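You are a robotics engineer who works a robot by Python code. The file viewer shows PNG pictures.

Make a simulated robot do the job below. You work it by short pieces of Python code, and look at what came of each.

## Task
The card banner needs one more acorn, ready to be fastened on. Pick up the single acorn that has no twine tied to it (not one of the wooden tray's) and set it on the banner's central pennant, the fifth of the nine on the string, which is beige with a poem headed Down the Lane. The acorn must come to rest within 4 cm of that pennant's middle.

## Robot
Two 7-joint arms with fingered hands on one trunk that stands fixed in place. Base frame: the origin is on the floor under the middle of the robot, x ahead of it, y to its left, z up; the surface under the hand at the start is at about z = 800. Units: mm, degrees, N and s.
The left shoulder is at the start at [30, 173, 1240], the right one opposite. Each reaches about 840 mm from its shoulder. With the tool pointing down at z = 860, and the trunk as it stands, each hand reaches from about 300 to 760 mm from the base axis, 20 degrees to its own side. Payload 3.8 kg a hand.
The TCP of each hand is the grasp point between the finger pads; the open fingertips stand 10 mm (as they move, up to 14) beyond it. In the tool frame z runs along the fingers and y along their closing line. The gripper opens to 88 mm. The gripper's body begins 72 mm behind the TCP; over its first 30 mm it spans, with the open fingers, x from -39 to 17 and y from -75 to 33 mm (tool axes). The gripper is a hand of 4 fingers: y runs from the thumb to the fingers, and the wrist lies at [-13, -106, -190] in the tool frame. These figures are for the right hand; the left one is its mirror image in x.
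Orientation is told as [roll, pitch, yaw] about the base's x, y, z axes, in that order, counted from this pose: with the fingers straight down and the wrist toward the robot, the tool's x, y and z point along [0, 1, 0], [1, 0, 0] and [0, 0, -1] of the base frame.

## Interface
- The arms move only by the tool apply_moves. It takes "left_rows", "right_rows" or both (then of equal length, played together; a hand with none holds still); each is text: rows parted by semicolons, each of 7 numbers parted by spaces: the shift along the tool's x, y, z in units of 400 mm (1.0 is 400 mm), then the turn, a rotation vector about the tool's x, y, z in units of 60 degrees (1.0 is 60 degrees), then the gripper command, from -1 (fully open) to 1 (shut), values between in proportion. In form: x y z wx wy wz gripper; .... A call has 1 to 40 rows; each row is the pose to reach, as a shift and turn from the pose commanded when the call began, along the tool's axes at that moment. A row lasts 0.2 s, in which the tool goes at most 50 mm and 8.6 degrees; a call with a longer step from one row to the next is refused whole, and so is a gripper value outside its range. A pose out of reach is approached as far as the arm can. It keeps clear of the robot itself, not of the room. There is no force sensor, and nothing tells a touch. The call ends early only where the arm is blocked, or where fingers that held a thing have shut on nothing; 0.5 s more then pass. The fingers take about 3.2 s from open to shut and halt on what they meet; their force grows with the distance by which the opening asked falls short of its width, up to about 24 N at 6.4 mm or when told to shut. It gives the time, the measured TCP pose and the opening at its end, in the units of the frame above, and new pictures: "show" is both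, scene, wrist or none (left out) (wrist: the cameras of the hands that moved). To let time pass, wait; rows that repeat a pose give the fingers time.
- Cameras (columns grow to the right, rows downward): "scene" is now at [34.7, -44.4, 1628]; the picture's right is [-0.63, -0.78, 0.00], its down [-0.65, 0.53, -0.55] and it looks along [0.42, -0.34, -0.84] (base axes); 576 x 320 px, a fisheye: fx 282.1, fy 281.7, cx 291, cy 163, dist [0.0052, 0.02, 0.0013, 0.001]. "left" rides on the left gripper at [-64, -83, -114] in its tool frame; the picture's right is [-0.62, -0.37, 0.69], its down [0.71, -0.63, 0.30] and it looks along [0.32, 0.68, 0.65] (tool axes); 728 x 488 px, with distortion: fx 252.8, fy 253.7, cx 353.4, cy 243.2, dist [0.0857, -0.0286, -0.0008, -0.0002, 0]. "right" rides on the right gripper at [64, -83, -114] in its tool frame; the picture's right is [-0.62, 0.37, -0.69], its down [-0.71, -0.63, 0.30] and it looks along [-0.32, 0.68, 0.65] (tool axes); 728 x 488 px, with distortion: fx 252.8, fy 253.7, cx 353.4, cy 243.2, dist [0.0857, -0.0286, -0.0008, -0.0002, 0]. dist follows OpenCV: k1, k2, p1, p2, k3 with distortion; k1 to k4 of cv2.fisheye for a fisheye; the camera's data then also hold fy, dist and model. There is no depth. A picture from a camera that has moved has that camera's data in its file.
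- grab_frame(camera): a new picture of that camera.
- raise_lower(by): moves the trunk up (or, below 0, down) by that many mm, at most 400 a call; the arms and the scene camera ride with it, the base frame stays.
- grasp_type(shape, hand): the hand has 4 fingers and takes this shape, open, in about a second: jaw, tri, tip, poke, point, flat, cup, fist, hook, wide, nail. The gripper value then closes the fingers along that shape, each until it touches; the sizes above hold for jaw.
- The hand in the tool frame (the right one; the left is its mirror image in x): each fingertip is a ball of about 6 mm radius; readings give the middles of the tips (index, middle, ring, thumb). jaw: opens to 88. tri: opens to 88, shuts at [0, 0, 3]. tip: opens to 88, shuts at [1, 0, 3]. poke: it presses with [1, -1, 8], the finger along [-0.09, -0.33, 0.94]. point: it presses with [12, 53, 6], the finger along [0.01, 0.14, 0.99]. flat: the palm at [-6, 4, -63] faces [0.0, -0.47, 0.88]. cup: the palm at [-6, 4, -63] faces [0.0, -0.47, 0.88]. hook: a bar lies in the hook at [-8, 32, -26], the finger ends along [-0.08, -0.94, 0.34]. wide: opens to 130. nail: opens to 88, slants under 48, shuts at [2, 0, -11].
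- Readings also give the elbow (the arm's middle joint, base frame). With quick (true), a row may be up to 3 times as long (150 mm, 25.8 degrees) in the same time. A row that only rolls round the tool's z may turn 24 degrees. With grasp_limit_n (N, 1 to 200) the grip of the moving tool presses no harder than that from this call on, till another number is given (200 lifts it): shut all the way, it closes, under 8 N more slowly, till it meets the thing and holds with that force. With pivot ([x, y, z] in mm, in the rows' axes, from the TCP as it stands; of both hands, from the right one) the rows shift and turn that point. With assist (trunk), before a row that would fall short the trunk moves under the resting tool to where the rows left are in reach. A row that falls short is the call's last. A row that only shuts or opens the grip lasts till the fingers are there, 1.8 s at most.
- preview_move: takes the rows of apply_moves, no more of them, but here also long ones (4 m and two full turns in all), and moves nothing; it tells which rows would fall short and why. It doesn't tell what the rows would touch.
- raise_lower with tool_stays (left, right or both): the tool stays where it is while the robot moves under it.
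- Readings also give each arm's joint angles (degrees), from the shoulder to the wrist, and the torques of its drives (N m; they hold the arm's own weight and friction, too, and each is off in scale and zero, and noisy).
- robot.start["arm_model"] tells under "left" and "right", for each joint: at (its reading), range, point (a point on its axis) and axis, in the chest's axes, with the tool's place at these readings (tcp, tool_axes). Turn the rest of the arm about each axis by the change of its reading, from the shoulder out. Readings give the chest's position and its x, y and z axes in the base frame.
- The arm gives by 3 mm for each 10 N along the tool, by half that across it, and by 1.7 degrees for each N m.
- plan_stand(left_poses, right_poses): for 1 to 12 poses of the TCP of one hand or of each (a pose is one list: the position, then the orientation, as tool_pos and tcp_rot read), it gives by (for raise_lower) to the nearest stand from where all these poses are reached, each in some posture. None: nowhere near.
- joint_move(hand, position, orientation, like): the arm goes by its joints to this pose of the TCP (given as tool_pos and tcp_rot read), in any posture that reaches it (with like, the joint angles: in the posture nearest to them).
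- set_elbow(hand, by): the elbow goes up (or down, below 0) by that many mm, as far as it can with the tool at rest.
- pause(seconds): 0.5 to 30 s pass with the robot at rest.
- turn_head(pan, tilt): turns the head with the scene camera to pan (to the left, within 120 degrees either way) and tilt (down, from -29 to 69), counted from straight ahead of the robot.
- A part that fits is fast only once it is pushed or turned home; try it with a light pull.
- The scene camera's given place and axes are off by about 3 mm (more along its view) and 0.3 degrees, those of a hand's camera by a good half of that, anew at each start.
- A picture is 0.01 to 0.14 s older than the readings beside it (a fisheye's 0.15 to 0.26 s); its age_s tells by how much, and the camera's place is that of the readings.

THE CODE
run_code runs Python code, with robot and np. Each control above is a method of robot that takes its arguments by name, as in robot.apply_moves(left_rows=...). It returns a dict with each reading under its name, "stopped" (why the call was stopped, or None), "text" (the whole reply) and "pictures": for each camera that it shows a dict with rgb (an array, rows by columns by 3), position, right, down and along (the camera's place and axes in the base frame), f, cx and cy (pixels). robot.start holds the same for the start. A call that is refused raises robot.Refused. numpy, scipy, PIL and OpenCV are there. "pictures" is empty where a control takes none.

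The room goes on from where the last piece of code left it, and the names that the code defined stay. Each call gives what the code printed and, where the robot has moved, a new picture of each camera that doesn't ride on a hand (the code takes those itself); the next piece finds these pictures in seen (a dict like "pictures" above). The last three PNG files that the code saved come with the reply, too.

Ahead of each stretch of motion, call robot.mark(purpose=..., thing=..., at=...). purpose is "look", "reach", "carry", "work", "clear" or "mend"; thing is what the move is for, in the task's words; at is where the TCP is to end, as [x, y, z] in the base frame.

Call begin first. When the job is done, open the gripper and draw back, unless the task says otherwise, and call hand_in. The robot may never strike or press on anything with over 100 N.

Request:
begin()

```text
The code runs in /workdir/runs/start0.
clock: 0.0
left_tool_pos: [489.0, -24.5, 1088.1]
left_tcp_rot: [0.1, 0.0, 0.0]
left_grip_width: 87.7
left_shape: jaw
left_fingertips: [[-5.0, 49.0, 2.7], [9.0, 49.4, 2.5], [23.1, 50.5, 0.4], [0.0, -48.9, 1.6]]
left_joint angles: [-67.7, 55.4, -52.2, 113.3, 52.5, 5.3, -18.9]
left_joint torques: [-3.64, -10.1, -1.94, -3.42, 0.09, -0.52, 0.01]
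left_elbow: [164.3, 2.0, 1478.9]
right_tool_pos: [314.2, -400.5, 1055.3]
right_tcp_rot: [-0.1, -0.1, -0.1]
right_grip_width: 87.6
right_shape: jaw
right_fingertips: [[5.1, 49.4, 2.1], [-9.2, 49.9, 2.6], [-22.7, 50.0, -0.1], [0.3, -50.0, 1.1]]
right_joint angles: [93.4, 13.0, 45.9, 135.9, -71.8, -8.6, 16.2]
right_joint torques: [-1.08, -8.72, 2.16, -2.52, 0.09, -0.57, 0.17]
right_elbow: [49.3, -371.9, 1495.6]
trunk travel left (down, up): [-247.0, 343.0]
chest position: [0.3, 0.5, 1239.6]
chest axes: [[1.0, -0.0004, -0.0002], [0.0004, 1.0, 0.0002], [0.0002, -0.0002, 1.0]]
head pan, tilt: [-39.0, 56.9]
at 0 s; pictures: scene
```

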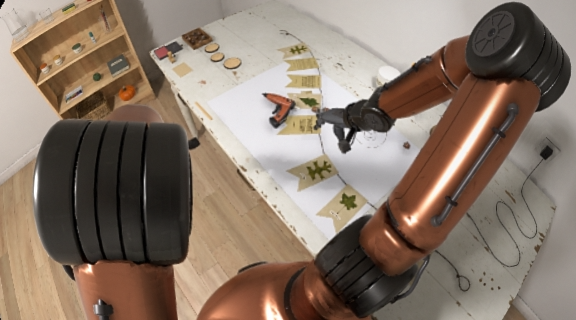

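```python
from PIL import Image
import cv2
print(robot.start.keys())
print(robot.start['arm_model'])
P={}
for c in ['scene','left','right']:
    r=robot.grab_frame(camera=c)
    p=r['pictures'][c]; P[c]=p
    print(c,{k:v for k,v in p.items() if k!='rgb'})
    im=Image.fromarray(p['rgb'])
    s=3 if c=='scene' else 2
    im.resize((im.width*s,im.height*s),Image.LANCZOS).save(f'{c}.png')
```

```text
dict_keys(['stopped', 'text', 'clock', 'left_tool_pos', 'left_tcp_rot', 'left_grip_width', 'left_shape', 'left_fingertips', 'left_joint angles', 'left_joint torques', 'left_elbow', 'right_tool_pos', 'right_tcp_rot', 'right_grip_width', 'right_shape', 'right_fingertips', 'right_joint angles', 'right_joint torques', 'right_elbow', 'trunk travel left (down, up)', 'chest position', 'chest axes', 'head pan, tilt', 'pictures', 'arm_model'])
{'left': {'at': [-67.66, 55.43, -52.23, 113.33, 52.49, 5.27, -18.88], 'range': [[-129.0, 129.0], [-84.0, 118.0], [-147.0, 147.0], [2.0, 147.0], [-164.0, 164.0], [-115.0, 115.0], [-172.0, 172.0]], 'point': [[29.8, 119.4, -148.3], [29.8, 173.7, 0.2], [60.0, 123.3, 77.1], [161.3, -1.1, 239.8], [247.3, -18.0, 188.4], [382.6, -12.0, 38.1], [424.8, -12.1, -17.8]], 'axis': [[-0.0002, 0.3431, 0.9393], [0.925, 0.357, -0.1302], [-0.3128, 0.5207, -0.7944], [0.3959, 0.8317, 0.3893], [-0.6689, -0.0293, 0.7428], [-0.258, 0.9462, -0.1951], [-0.602, 0.0004, 0.7985]], 'slides': [False, False, False, False, False, False, False], 'tcp': [488.6, -24.7, -151.7], 'tool_axes': [[0.0004, 1.0, -0.0002], [1.0, -0.0004, 0.0003], [0.0003, -0.0002, -1.0]]}, 'right': {'at': [93.4, 12.98, 45.86, 135.9, -71.81, -8.61, 16.21], 'range': [[-129.0, 129.0], [-84.0, 118.0], [-147.0, 147.0], [2.0, 147.0], [-164.0, 164.0], [-115.0, 115.0], [-172.0, 172.0]], 'point': [[29.8, -119.0, -148.3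], [29.8, -173.2, 0.3], [28.5, -225.9, 81.4], [49.4, -370.9, 256.7], [112.0, -404.3, 183.9], [209.2, -412.8, 6.6], [251.4, -412.9, -49.3]], 'axis': [[0.0002, 0.3427, -0.9394], [0.9983, -0.0557, -0.0201], [-0.0135, -0.5447, 0.8386], [0.7366, 0.5617, 0.3767], [0.4803, -0.0423, -0.8761], [-0.2225, 0.9603, -0.1683], [0.6019, -0.0005, -0.7986]], 'slides': [False, False, False, False, False, False, False], 'tcp': [315.2, -400.4, -183.2], 'tool_axes': [[0.0005, 1.0, -0.0003], [1.0, -0.0005, 0.0], [0.0, -0.0003, -1.0]]}}
scene {'position': array([  34.7,  -44.4, 1628. ]), 'right': array([-0.6302, -0.7764,  0.    ]), 'down': array([-0.6508,  0.5282, -0.5454]), 'along': array([ 0.4235, -0.3437, -0.8382]), 'f': 282.1, 'cx': 291.0, 'cy': 163.0, 'fy': 281.7, 'dist': array([0.0052, 0.02  , 0.0013, 0.001 ]), 'model': 'fisheye', 'age_s': 0.172}
left {'position': array([ 406.7,  -88.7, 1202.4]), 'right': array([-0.3685, -0.6197, -0.6929]), 'down': array([-0.6298,  0.7147, -0.3043]), 'along': array([ 0.6838,  0.3243, -0.6536]), 'f': 252.8, 'cx': 353.4, 'cy': 243.2, 'fy': 253.7, 'dist': array([ 0.0857, -0.0286, -0.0008, -0.0002,  0.    ]), 'model': 'radial', 'age_s': 0.038}
right {'position': array([ 231.5, -337. , 1171.7]), 'right': array([ 0.3675, -0.6208,  0.6924]), 'down': array([-0.6313, -0.7132, -0.3045]), 'along': array([ 0.6829, -0.3253, -0.654 ]), 'f': 252.8, 'cx': 353.4, 'cy': 243.2, 'fy': 253.7, 'dist': array([ 0.0857, -0.0286, -0.0008, -0.0002,  0.    ]), 'model': 'radial', 'age_s': 0.02}
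at 0 s; pictures: scene.png, left.png, right.png
```

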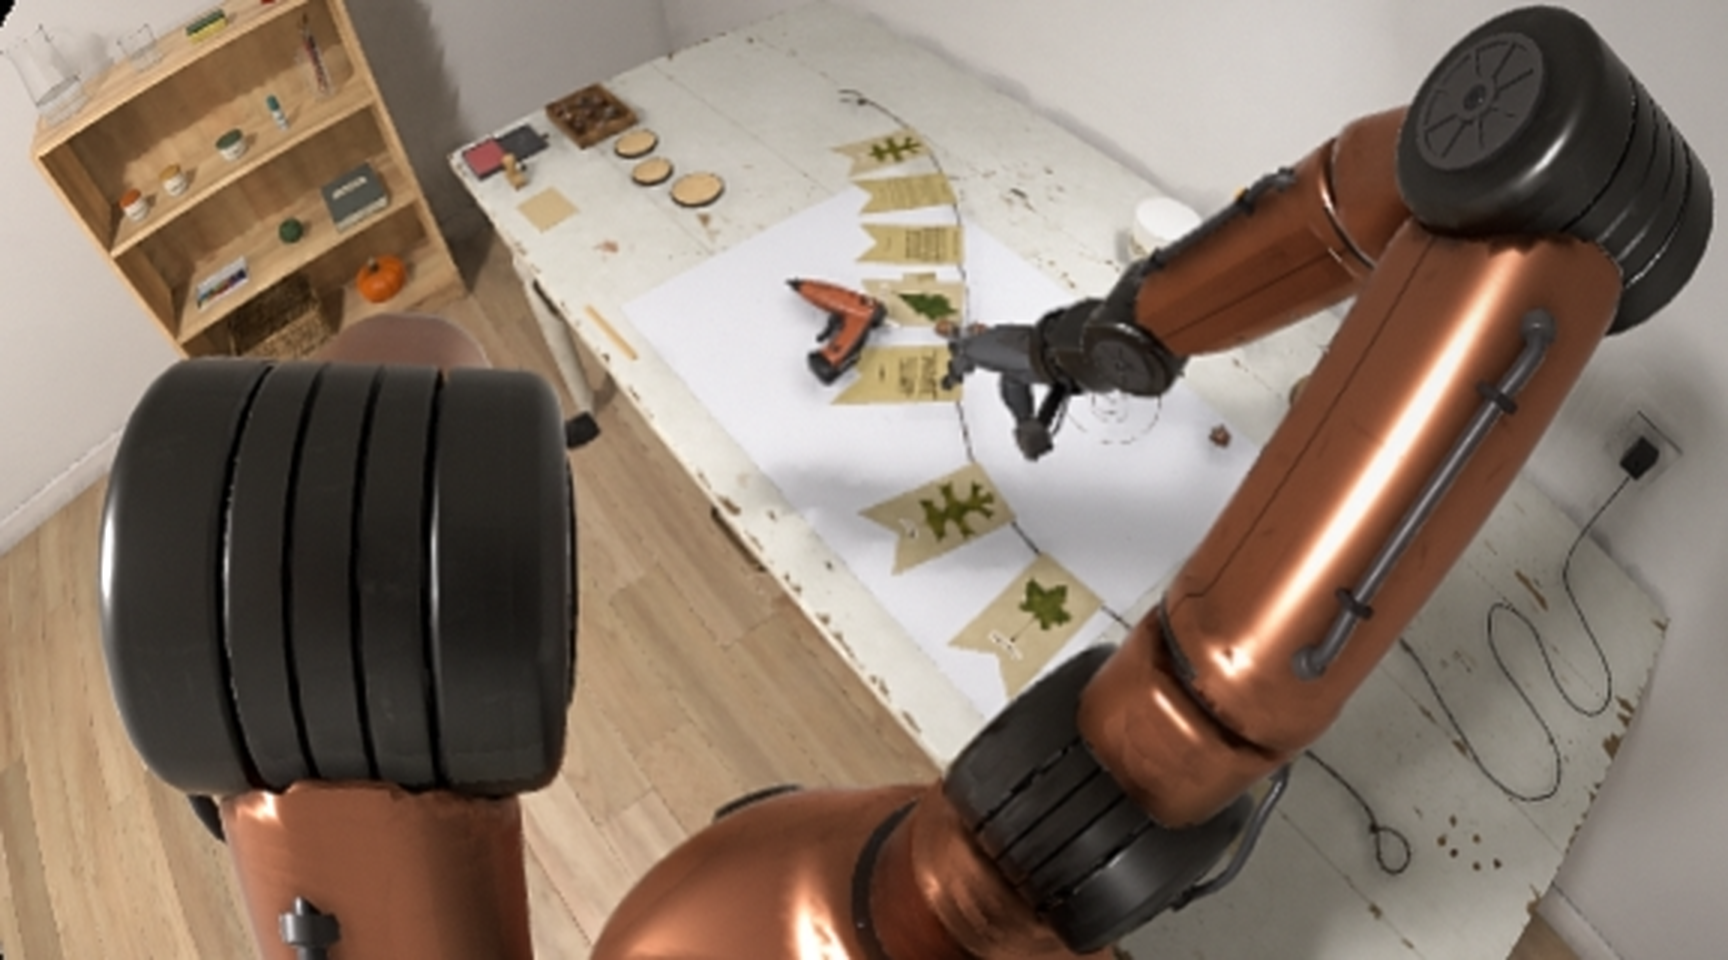

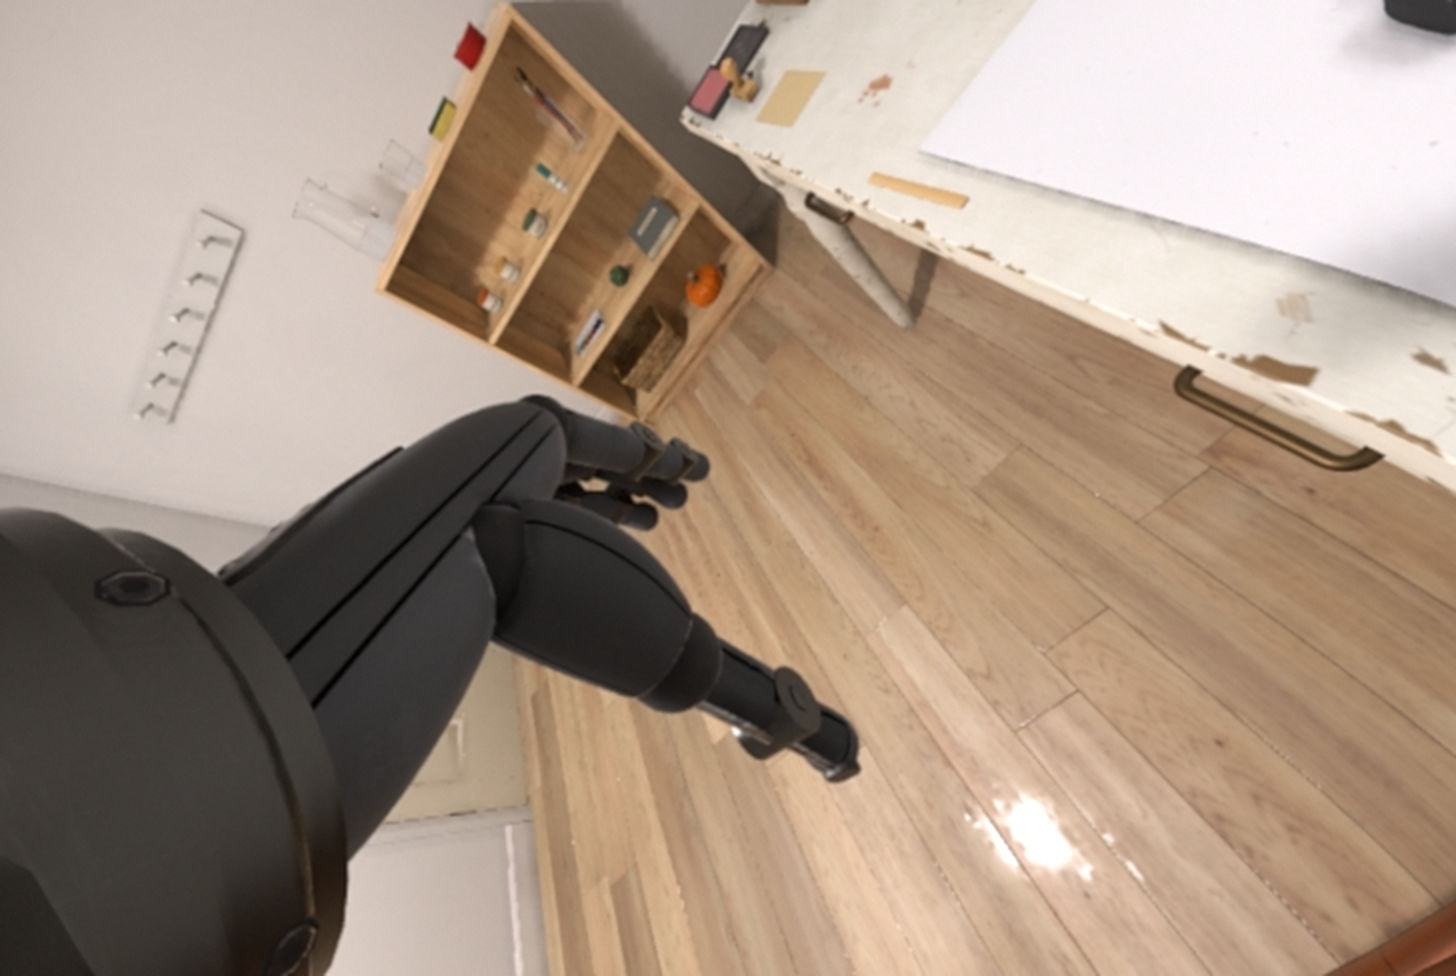

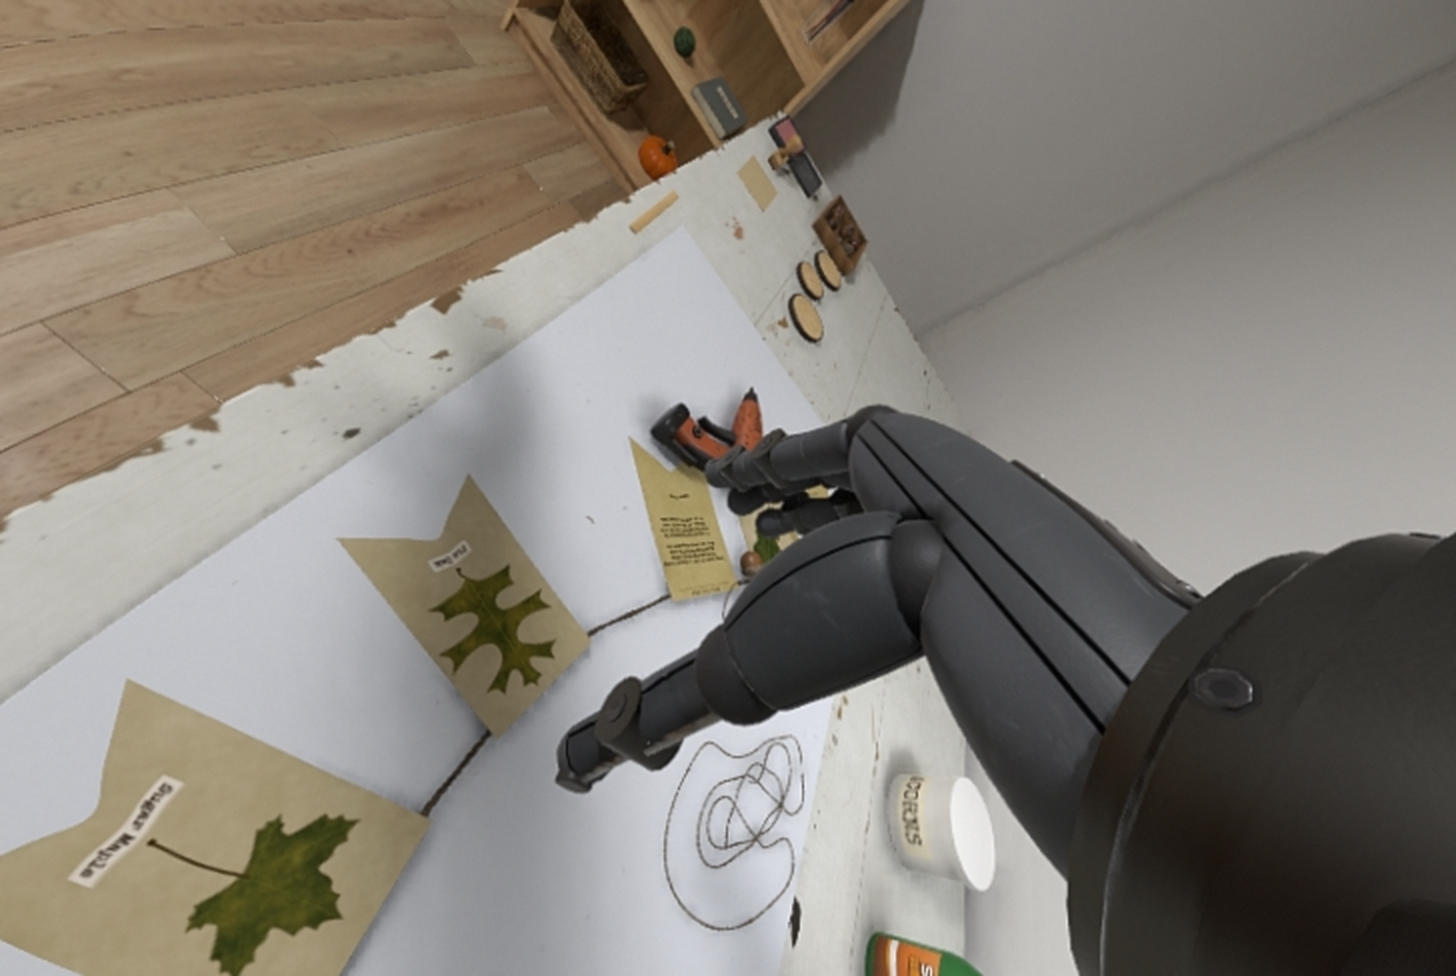

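```python
def K(p): return np.array([[p['f'],0,p['cx']],[0,p['fy'],p['cy']],[0,0,1.]])
def Rm(p): return np.stack([p['right'],p['down'],p['along']],1)
def ray(p,u,v):
    pts=np.array([[[u,v]]],float)
    if p['model']=='fisheye': n=cv2.fisheye.undistortPoints(pts,K(p),np.array(p['dist']).reshape(4,1))
    else: n=cv2.undistortPointsIter(pts,K(p),np.array(p['dist']),None,None,(3,100,1e-9))
    d=Rm(p)@np.array([n[0,0,0],n[0,0,1],1]); return d/np.linalg.norm(d)
def onz(p,u,v,z=800):
    d=ray(p,u,v); o=np.array(p['position']); return o+d*(z-o[2])/d[2]
def proj(p,X):
    X=np.atleast_2d(np.array(X,float)); c=(X-np.array(p['position']))@Rm(p)
    x,y,z=c.T
    if p['model']=='fisheye':
        r=np.hypot(x,y); th=np.arctan2(r,z); k=p['dist']
        td=th*(1+k[0]*th**2+k[1]*th**4+k[2]*th**6+k[3]*th**8)
        s=td/np.maximum(r,1e-9); xd=x*s; yd=y*s
    else:
        zz=np.maximum(z,1e-3); a=x/zz;b=y/zz; r2=a*a+b*b;k=p['dist']
        rad=1+k[0]*r2+k[1]*r2**2+k[4]*r2**3
        xd=a*rad+2*k[2]*a*b+k[3]*(r2+2*a*a); yd=b*rad+k[2]*(r2+2*b*b)+2*k[3]*a*b
        bad=(r2>3.2)|(z<=0); xd=np.where(bad,1e3,xd)
    return np.stack([p['f']*xd+p['cx'],p['fy']*yd+p['cy']],1)
def top(p,x0,x1,y0,y1,z=800,res=1.0,grid=100):
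    # up = +x, left = +y
    xs=np.arange(x1,x0,-res); ys=np.arange(y1,y0,-res)
    Y,X=np.meshgrid(ys,xs)
    uv=proj(p,np.stack([X.ravel(),Y.ravel(),np.full(X.size,z)],1)).astype(np.float32)
    im=cv2.remap(np.ascontiguousarray(p['rgb']),uv[:,0].reshape(X.shape),uv[:,1].reshape(X.shape),cv2.INTER_CUBIC)
    if grid:
        for gx in np.arange(np.ceil(x0/grid)*grid,x1,grid):
            r=int((x1-gx)/res); cv2.line(im,(0,r),(12,r),(255,0,0),1); cv2.putText(im,str(int(gx)),(14,r+4),0,0.4,(255,0,0),1)
            for gy in np.arange(np.ceil(y0/grid)*grid,y1,grid):
                cv2.drawMarker(im,(int((y1-gy)/res),r),(255,0,0),cv2.MARKER_CROSS,5,1)
        for gy in np.arange(np.ceil(y0/grid)*grid,y1,grid):
            c=int((y1-gy)/res); cv2.line(im,(c,0),(c,12),(255,0,0),1); cv2.putText(im,str(int(gy)),(c-15,24),0,0.4,(255,0,0),1)
    return im
def crop(p,u0,v0,u1,v1,s,name):
    im=Image.fromarray(p['rgb']).crop((u0,v0,u1,v1)); im.resize((im.width*s,im.height*s),Image.BICUBIC).save(name)
Image.fromarray(top(P['scene'],-300,1400,-1400,200,res=1.4)).save('a.png')
Image.fromarray(top(P['right'],-100,1000,-1000,0,res=1)).save('b.png')
crop(P['scene'],260,60,460,190,8,'c.png')
print(onz(P['scene'],406.3,144.8,810),onz(P['scene'],315,109,810),onz(P['right'],375.5,282,810))
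```

```text
[ 234.01883437 -775.79357984  810.        ] [ 588.52615997 -618.08616459  810.        ] [ 581.07356844 -612.92510973  810.        ]
at 0 s; pictures: a.png, b.png, c.png
```

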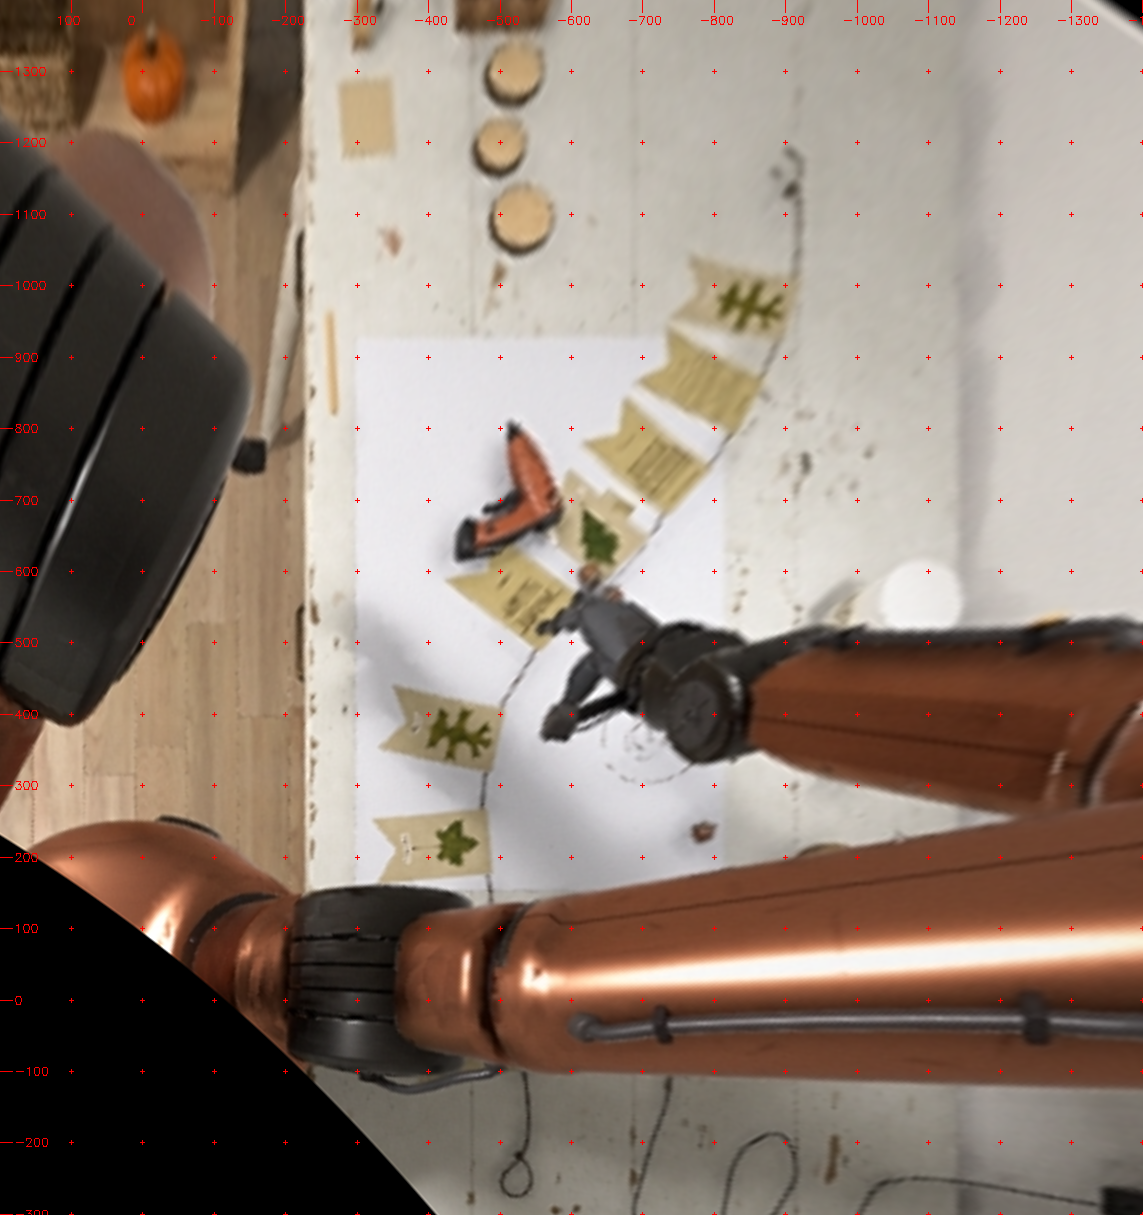

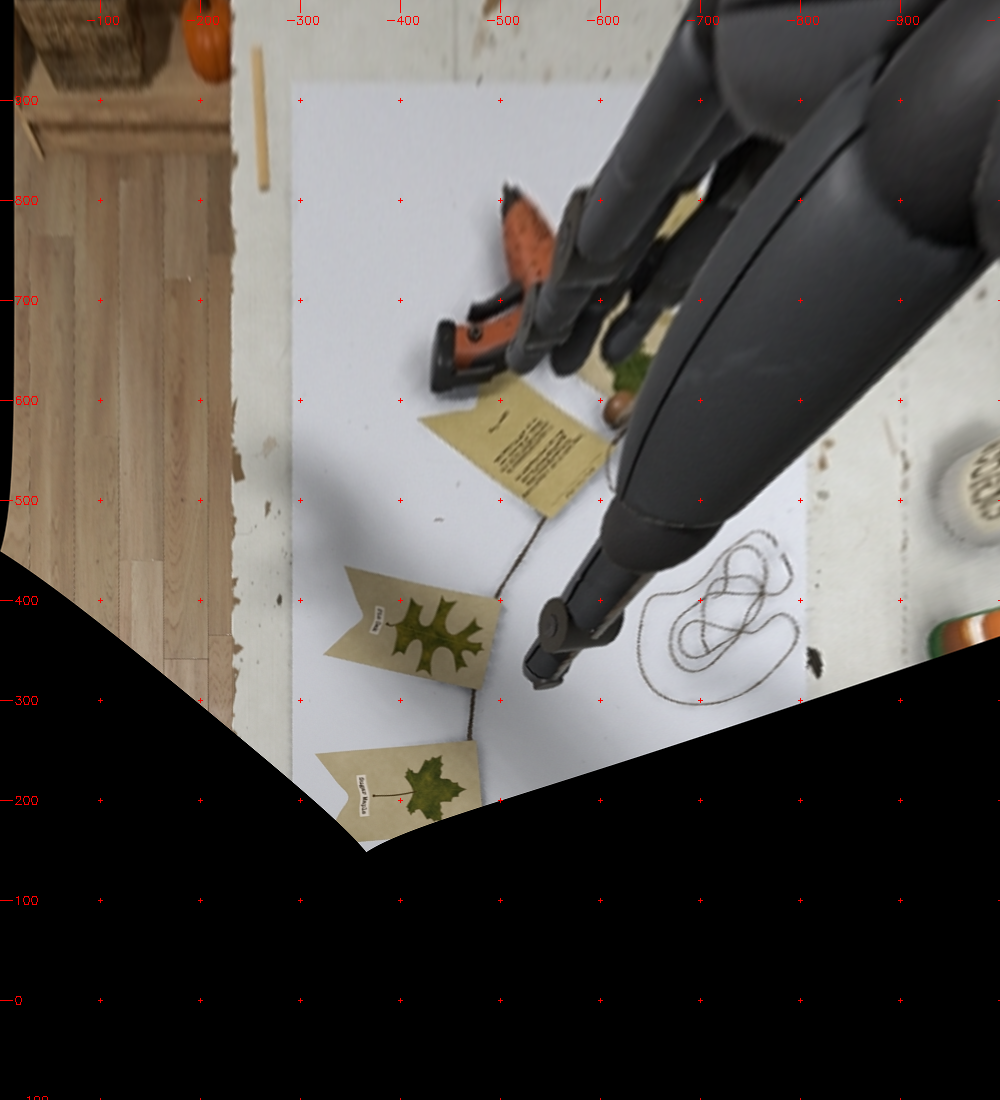

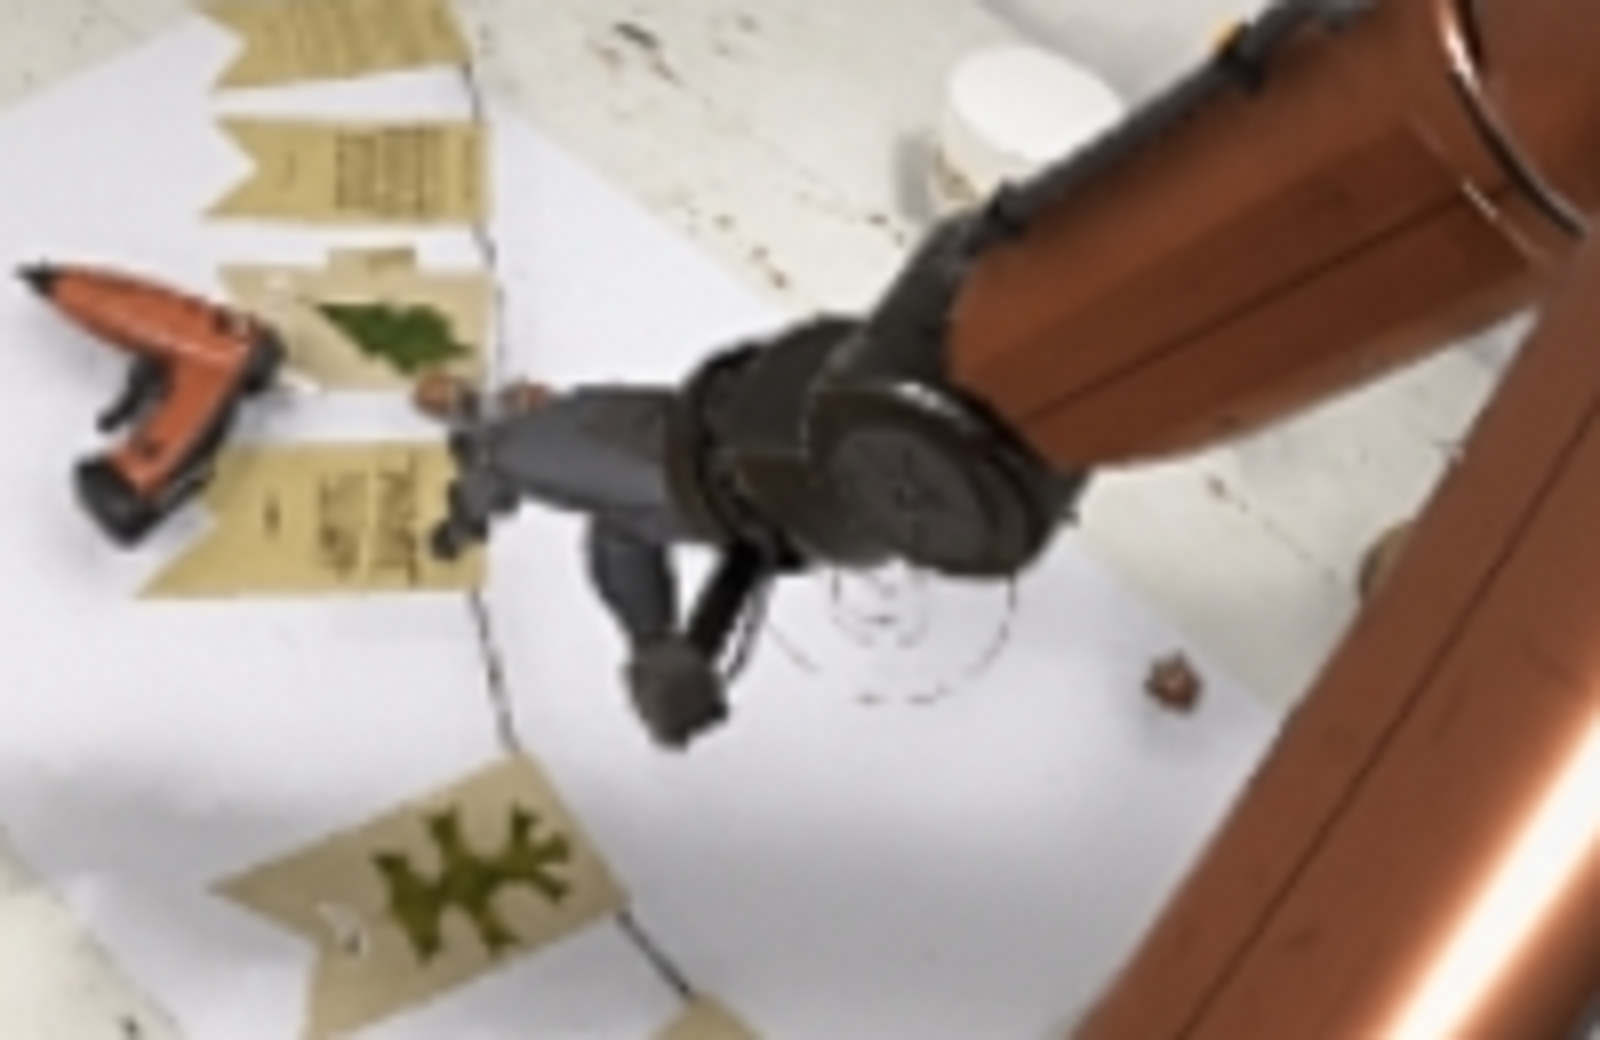

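```python
from scipy.spatial.transform import Rotation as Rot, Slerp
R0=np.array([[0,1,0],[1,0,0],[0,0,-1.]]).T
def RR(rpy): return Rot.from_euler('xyz',rpy,degrees=True).as_matrix()@R0
def rows_for(p0,r0,poses):
    A=RR(r0); out=[]
    for p,r,g in poses:
        d=A.T@(np.array(p,float)-np.array(p0,float))/400
        w=Rot.from_matrix(A.T@RR(r)).as_rotvec(degrees=True)/60
        out.append(' '.join(f'{v:.5f}' for v in [*d,*w,g]))
    return '; '.join(out)
def ease(n): 
    t=np.arange(1,n+1)/n; return t*t*(3-2*t)
def avg(cam,n=8):
    ps=[robot.grab_frame(camera=cam)['pictures'][cam] for _ in range(n)]
    p=dict(ps[-1]); p['rgb']=np.mean([q['rgb'].astype(float) for q in ps],0).round().astype(np.uint8); return p
S0=avg('scene'); W0=avg('right')
Image.fromarray(top(S0,170,300,-840,-710,z=811,res=0.2,grid=20)).save('a.png')
im=top(W0,460,660,-650,-400,z=800,res=0.22,grid=50); Image.fromarray(im).save('b.png')
Image.fromarray(top(W0,460,660,-650,-400,z=800,res=0.22,grid=0)).rotate(135,Image.BICUBIC).save('c.png')
p0=np.array(robot.start['right_tool_pos']); r0=np.array(robot.start['right_tcp_rot'])
poses=[([234,-770,920],[0,0,-60],0),([234,-776,815],[0,0,-60],0),([234,-776,815],[0,0,-110],0),([234,-776,815],[0,0,-10],0),([400,-660,920],[0,0,-40],0),([555,-535,815],[0,0,-35],0)]
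print(robot.preview_move(right_rows=rows_for(p0,r0,poses))['text'])
```

```text
right hand would fall short: row 4 (row 4: the arm is stretched; short by 1.0 mm and 15.0 degrees; another posture of the arm reaches the last pose; with assist the robot looks for a place from which the rows are in reach)
right fingertips at the last pose, as now bent (base frame): [[599.0, -558.0, 813.0], [592.0, -570.0, 812.0], [584.0, -582.0, 815.0], [515.0, -506.0, 815.0]]
at 0 s; pictures: scene, a.png, b.png, c.png
```

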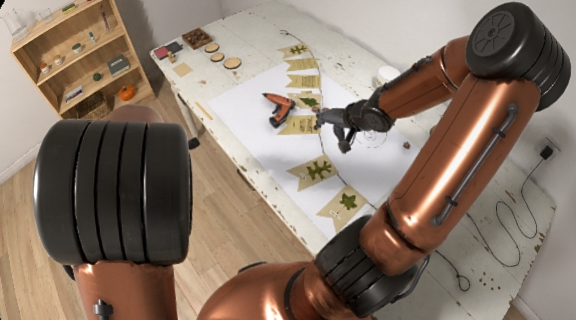

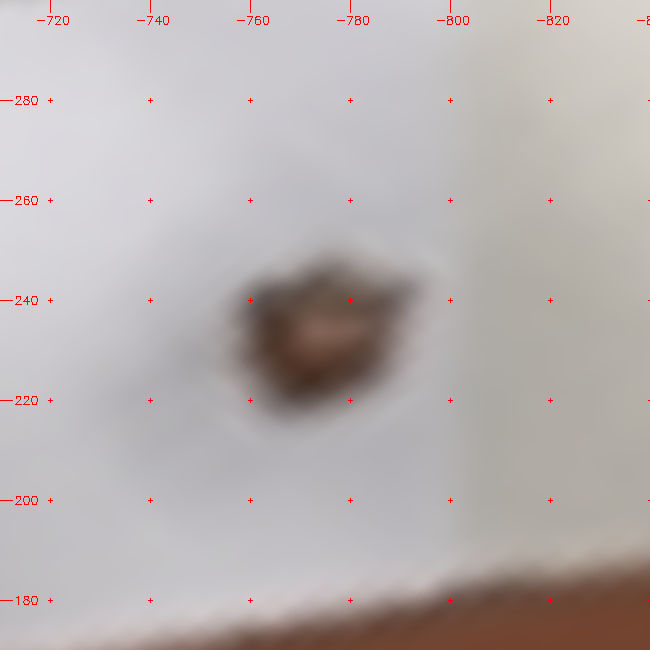

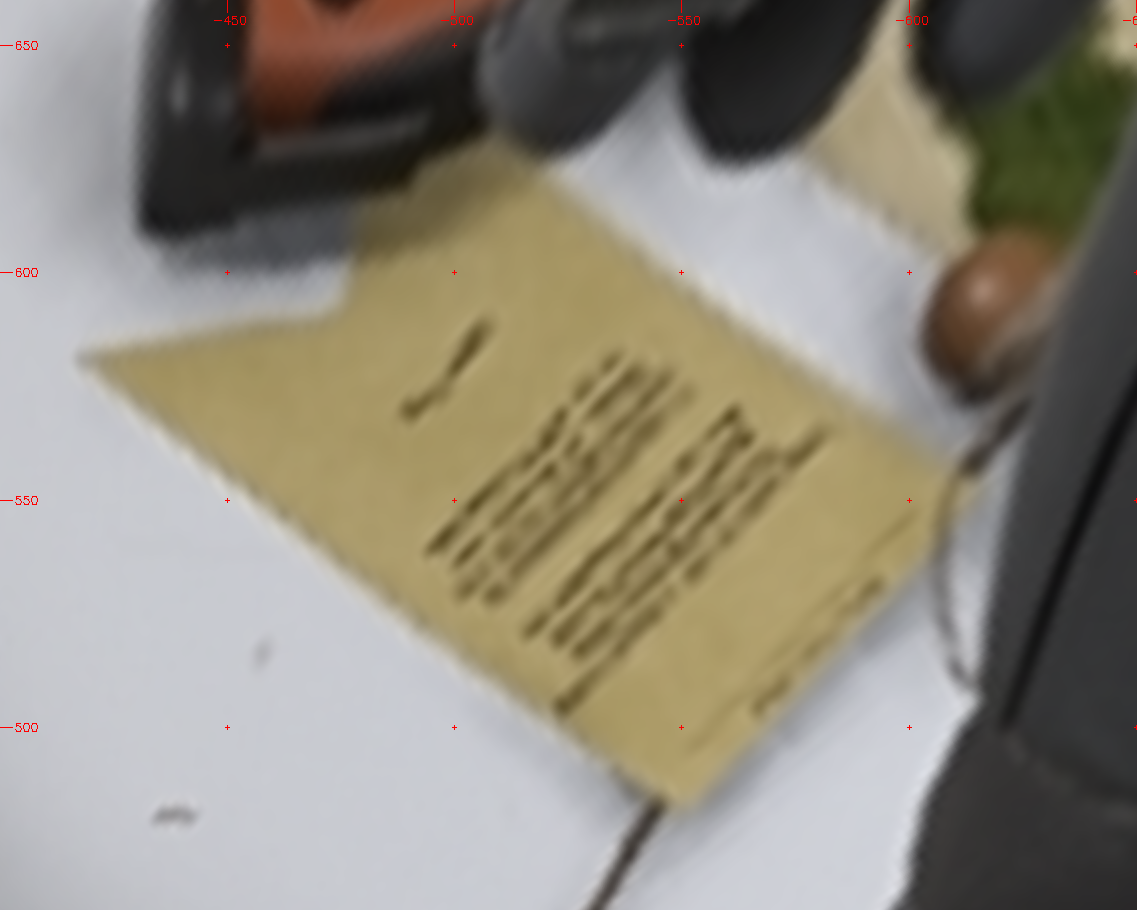

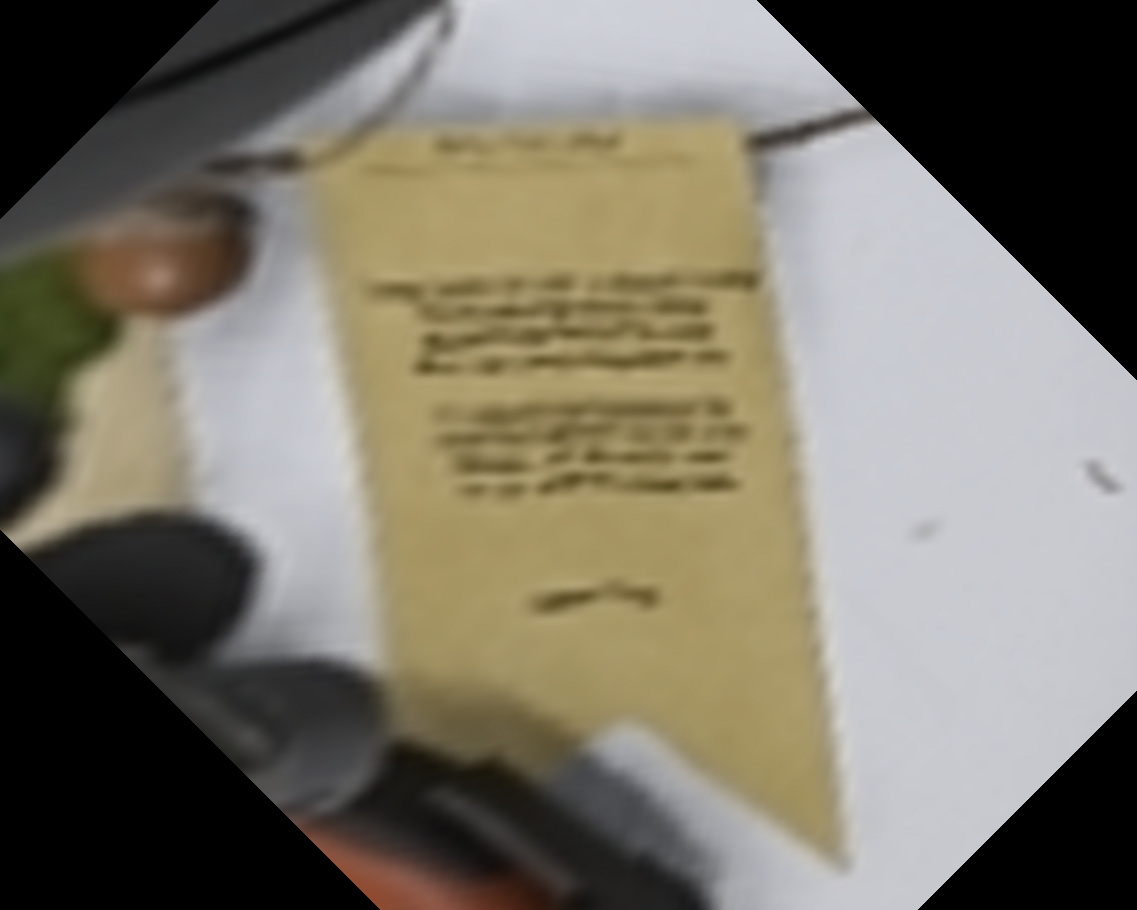

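```python
cur_p=p0.copy(); cur_r=r0.copy(); cur_g=-1.0
def go(poses,**kw):
    global cur_p,cur_r,cur_g
    r=robot.apply_moves(right_rows=rows_for(cur_p,cur_r,poses),**kw)
    cur_p,cur_r,cur_g=np.array(poses[-1][0],float),np.array(poses[-1][1],float),poses[-1][2]
    print('stopped',r['stopped'])
    for k in r:
        if k.startswith('right') or k in('clock','chest position'): print(k,r[k])
    return r
def line(p,r,g,n):
    return [(cur_p+(np.array(p)-cur_p)*s,cur_r+(np.array(r)-cur_r)*s,cur_g+(g-cur_g)*s) for s in ease(n)]
def gw(w): return 1-2*w/88
poses=line([232,-772,890],[0,0,-90],gw(58),17)
print(robot.preview_move(right_rows=rows_for(cur_p,cur_r,poses))['text'])
robot.mark(purpose='reach',thing='the single acorn with no twine',at=[232,-774,815])
r=robot.grasp_type(shape='tri',hand='right'); print(r['right_fingertips'])
r=go(poses,show='both')
W1=avg('right',4); S1=avg('scene',4)
Image.fromarray(W1['rgb']).resize((1456,976),Image.LANCZOS).save('a.png')
Image.fromarray(S1['rgb']).resize((1728,960),Image.LANCZOS).save('b.png')
Image.fromarray(top(W1,170,300,-840,-710,z=811,res=0.15,grid=20)).save('c.png')
```

```text
every row is in reach
right fingertips at the last pose, as now bent (base frame): [[238.0, -821.0, 889.0], [224.0, -822.0, 888.0], [210.0, -822.0, 891.0], [233.0, -722.0, 890.0]]
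[[6.6, 49.4, 2.6], [-6.9, 50.4, 3.4], [-21.5, -6.3, -40.1], [0.3, -50.0, 1.1]]
stopped None
clock 4.7
right_tool_pos [234.8, -772.0, 890.4]
right_tcp_rot [0.0, 0.2, -89.7]
right_grip_width 60.7
right_shape tri
right_fingertips [[7.4, 34.5, 4.3], [-6.9, 35.8, 4.4], [-20.5, -5.6, -45.9], [0.0, -35.9, 3.1]]
right_joint angles [51.7, 60.1, -35.0, 68.2, 25.0, 4.9, 9.7]
right_joint torques [-2.56, -15.84, -2.75, -3.9, 0.12, -0.51, 0.2]
right_elbow [194.3, -449.9, 1284.8]
right joints allow a turn about the tool's z of [50.0, -80.0]
chest position [0.1, 0.4, 1239.6]
at 5 s; pictures: scene, a.png, b.png, c.png
```

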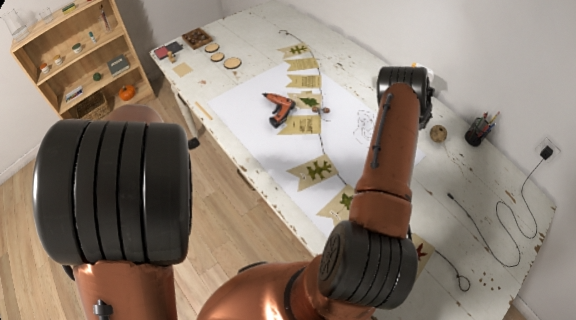

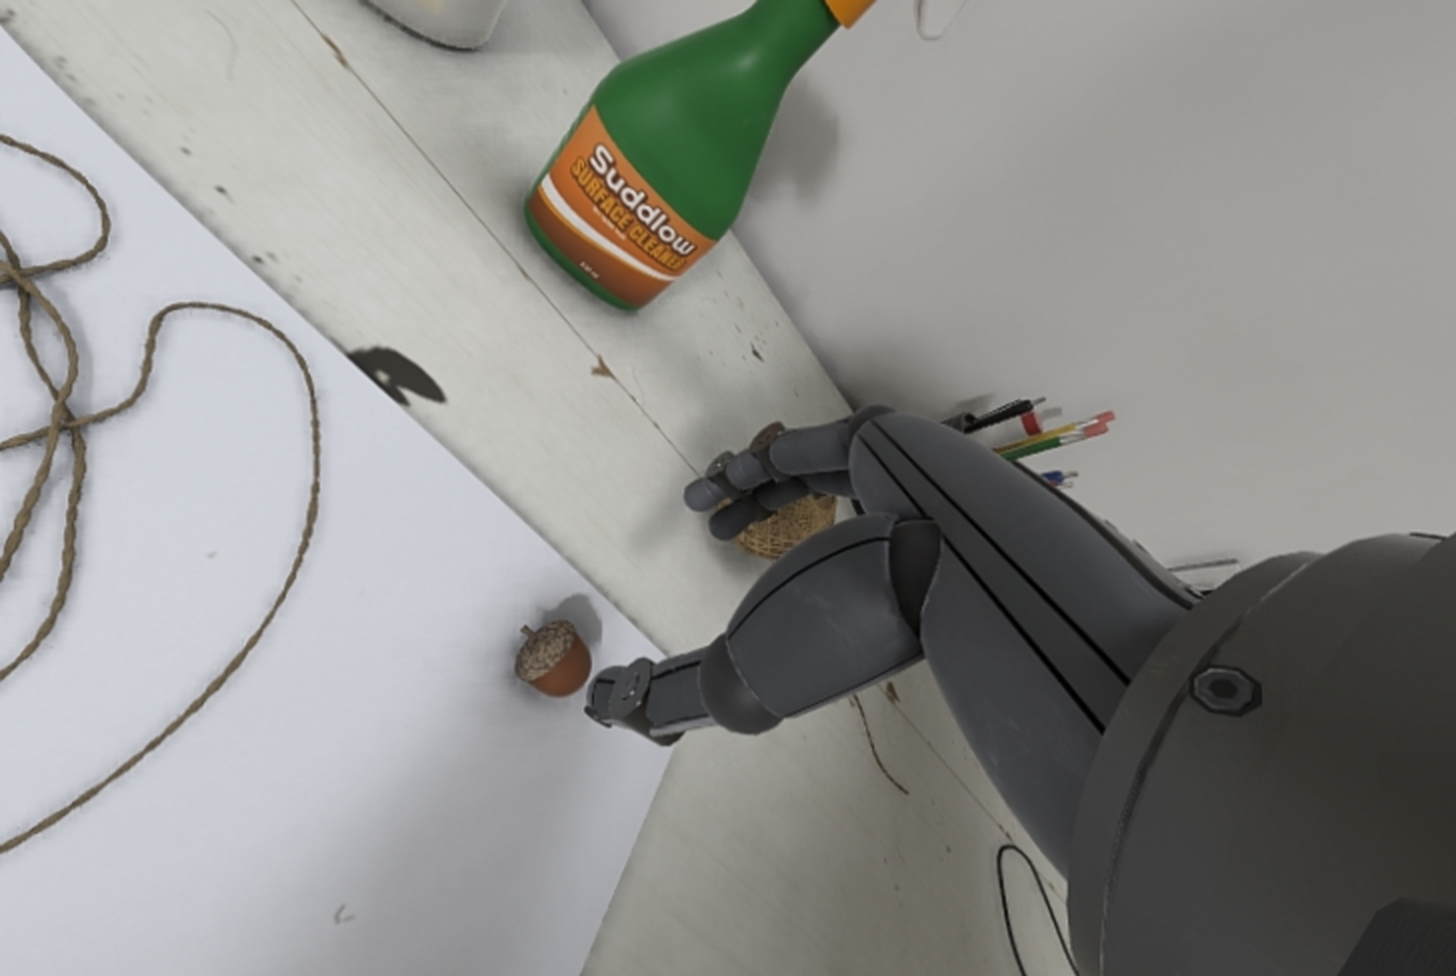

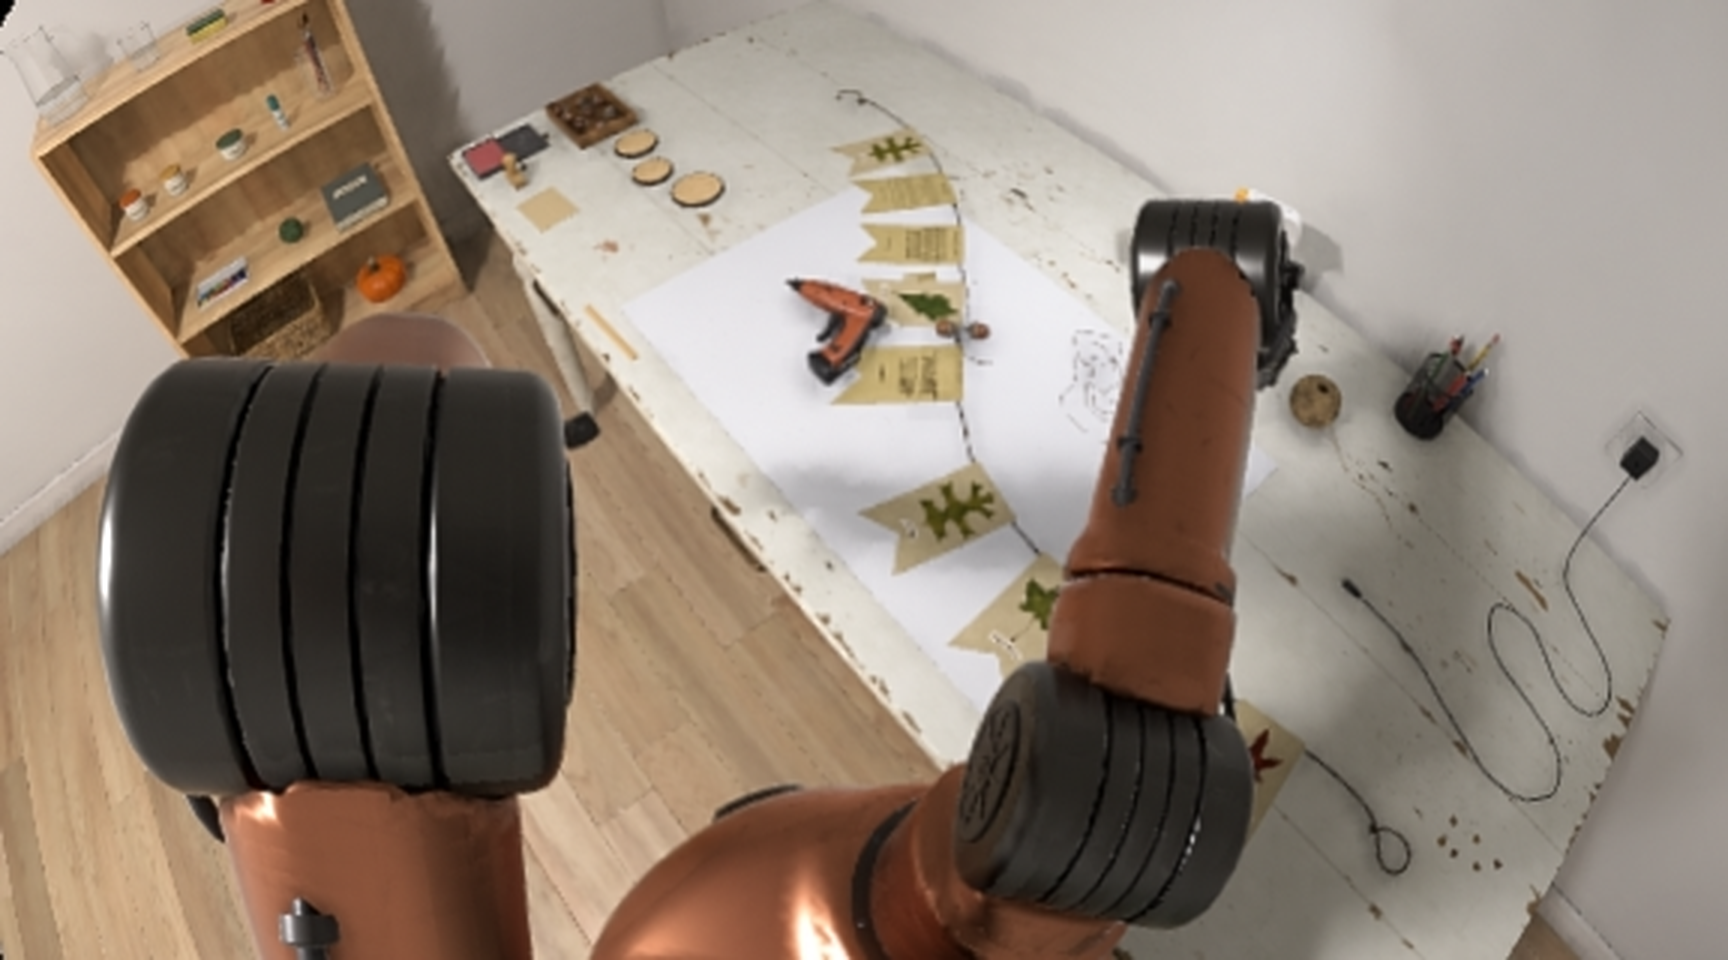

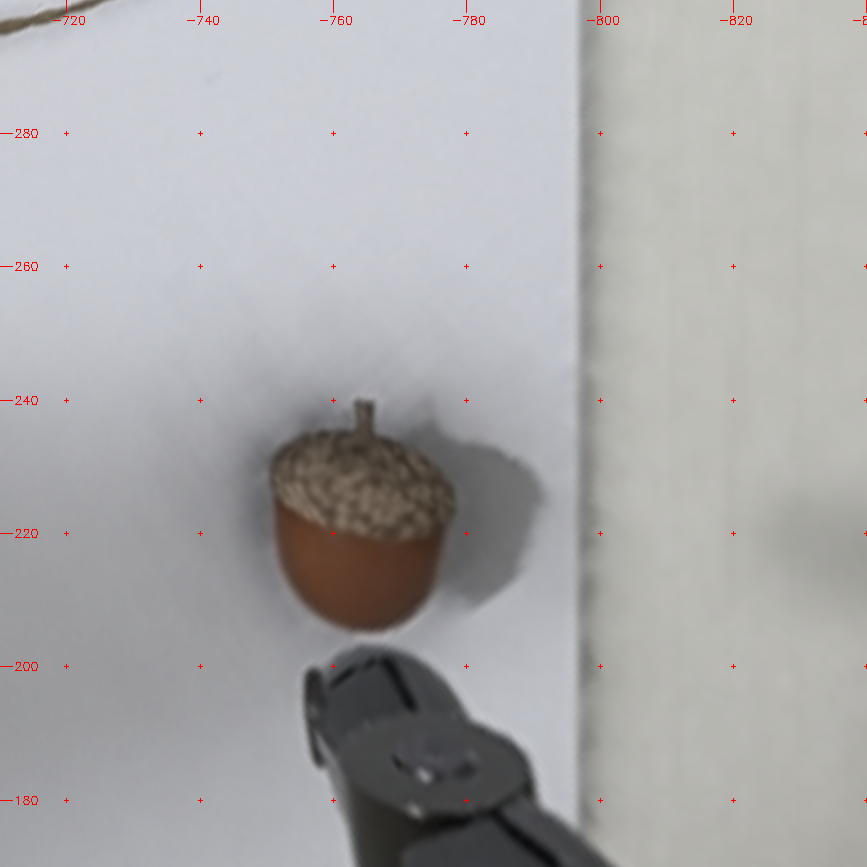

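```python
ims=[np.hstack([top(p,270,500,-860,-620,z=z,res=0.5,grid=50) for p in (W0,W1,S1)]) for z in (800,808)]
Image.fromarray(np.vstack(ims)).save('a.png')
print({k:v for k,v in W1.items() if k!='rgb'})
for z in range(790,816,2):
    a=cv2.cvtColor(top(W0,320,440,-830,-720,z=z,res=0.5,grid=0),cv2.COLOR_RGB2GRAY).astype(np.float32)
    b=cv2.cvtColor(top(W1,305,455,-845,-705,z=z,res=0.5,grid=0),cv2.COLOR_RGB2GRAY).astype(np.float32)
    a[a<5]=190;b[b<5]=190
    m=cv2.matchTemplate(cv2.GaussianBlur(b,(0,0),2),cv2.GaussianBlur(a,(0,0),1),cv2.TM_CCOEFF_NORMED)
    _,mx,_,loc=cv2.minMaxLoc(m); print(z,round(mx,2),'W1-W0 dx',-(loc[1]-30)*.5,'dy',-(loc[0]-30)*.5)
crop(W1,236,290,326,380,10,'b.png')
# check of the camera by the fingertips
A=RR(r['right_tcp_rot']); T=np.array(r['right_tool_pos'])
tips=np.array(r['right_fingertips'])@A.T+T
im=cv2.resize(W1['rgb'][200:400,240:440],None,fx=5,fy=5,interpolation=cv2.INTER_CUBIC)
for X,uv in zip(tips,proj(W1,tips)):
    cv2.circle(im,(int((uv[0]+.5-240)*5),int((uv[1]+.5-200)*5)),int(5*6*253/np.linalg.norm(X-W1['position'])),(255,0,0),1)
Image.fromarray(im).save('c.png')
```

```text
{'position': array([ 297.3, -690.5, 1004.6]), 'right': array([-0.619 , -0.3731,  0.6912]), 'down': array([-0.7169,  0.6278, -0.3032]), 'along': array([-0.3209, -0.6831, -0.656 ]), 'f': 252.8, 'cx': 353.4, 'cy': 243.2, 'fy': 253.7, 'dist': array([ 0.0857, -0.0286, -0.0008, -0.0002,  0.    ]), 'model': 'radial', 'age_s': 0.016}
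790 0.76 W1-W0 dx -1.0 dy 12.0
792 0.78 W1-W0 dx -0.5 dy 10.0
794 0.78 W1-W0 dx -0.5 dy 8.5
796 0.75 W1-W0 dx -0.5 dy 6.5
798 0.75 W1-W0 dx -0.5 dy 5.0
800 0.76 W1-W0 dx -0.5 dy 3.5
802 0.77 W1-W0 dx -0.5 dy 2.0
804 0.78 W1-W0 dx -0.5 dy 0.5
806 0.79 W1-W0 dx -0.5 dy -1.0
808 0.8 W1-W0 dx -0.5 dy -3.0
810 0.8 W1-W0 dx -0.5 dy -4.5
812 0.81 W1-W0 dx -0.5 dy -6.0
814 0.81 W1-W0 dx -0.5 dy -7.5
at 5 s; pictures: a.png, b.png, c.png
```

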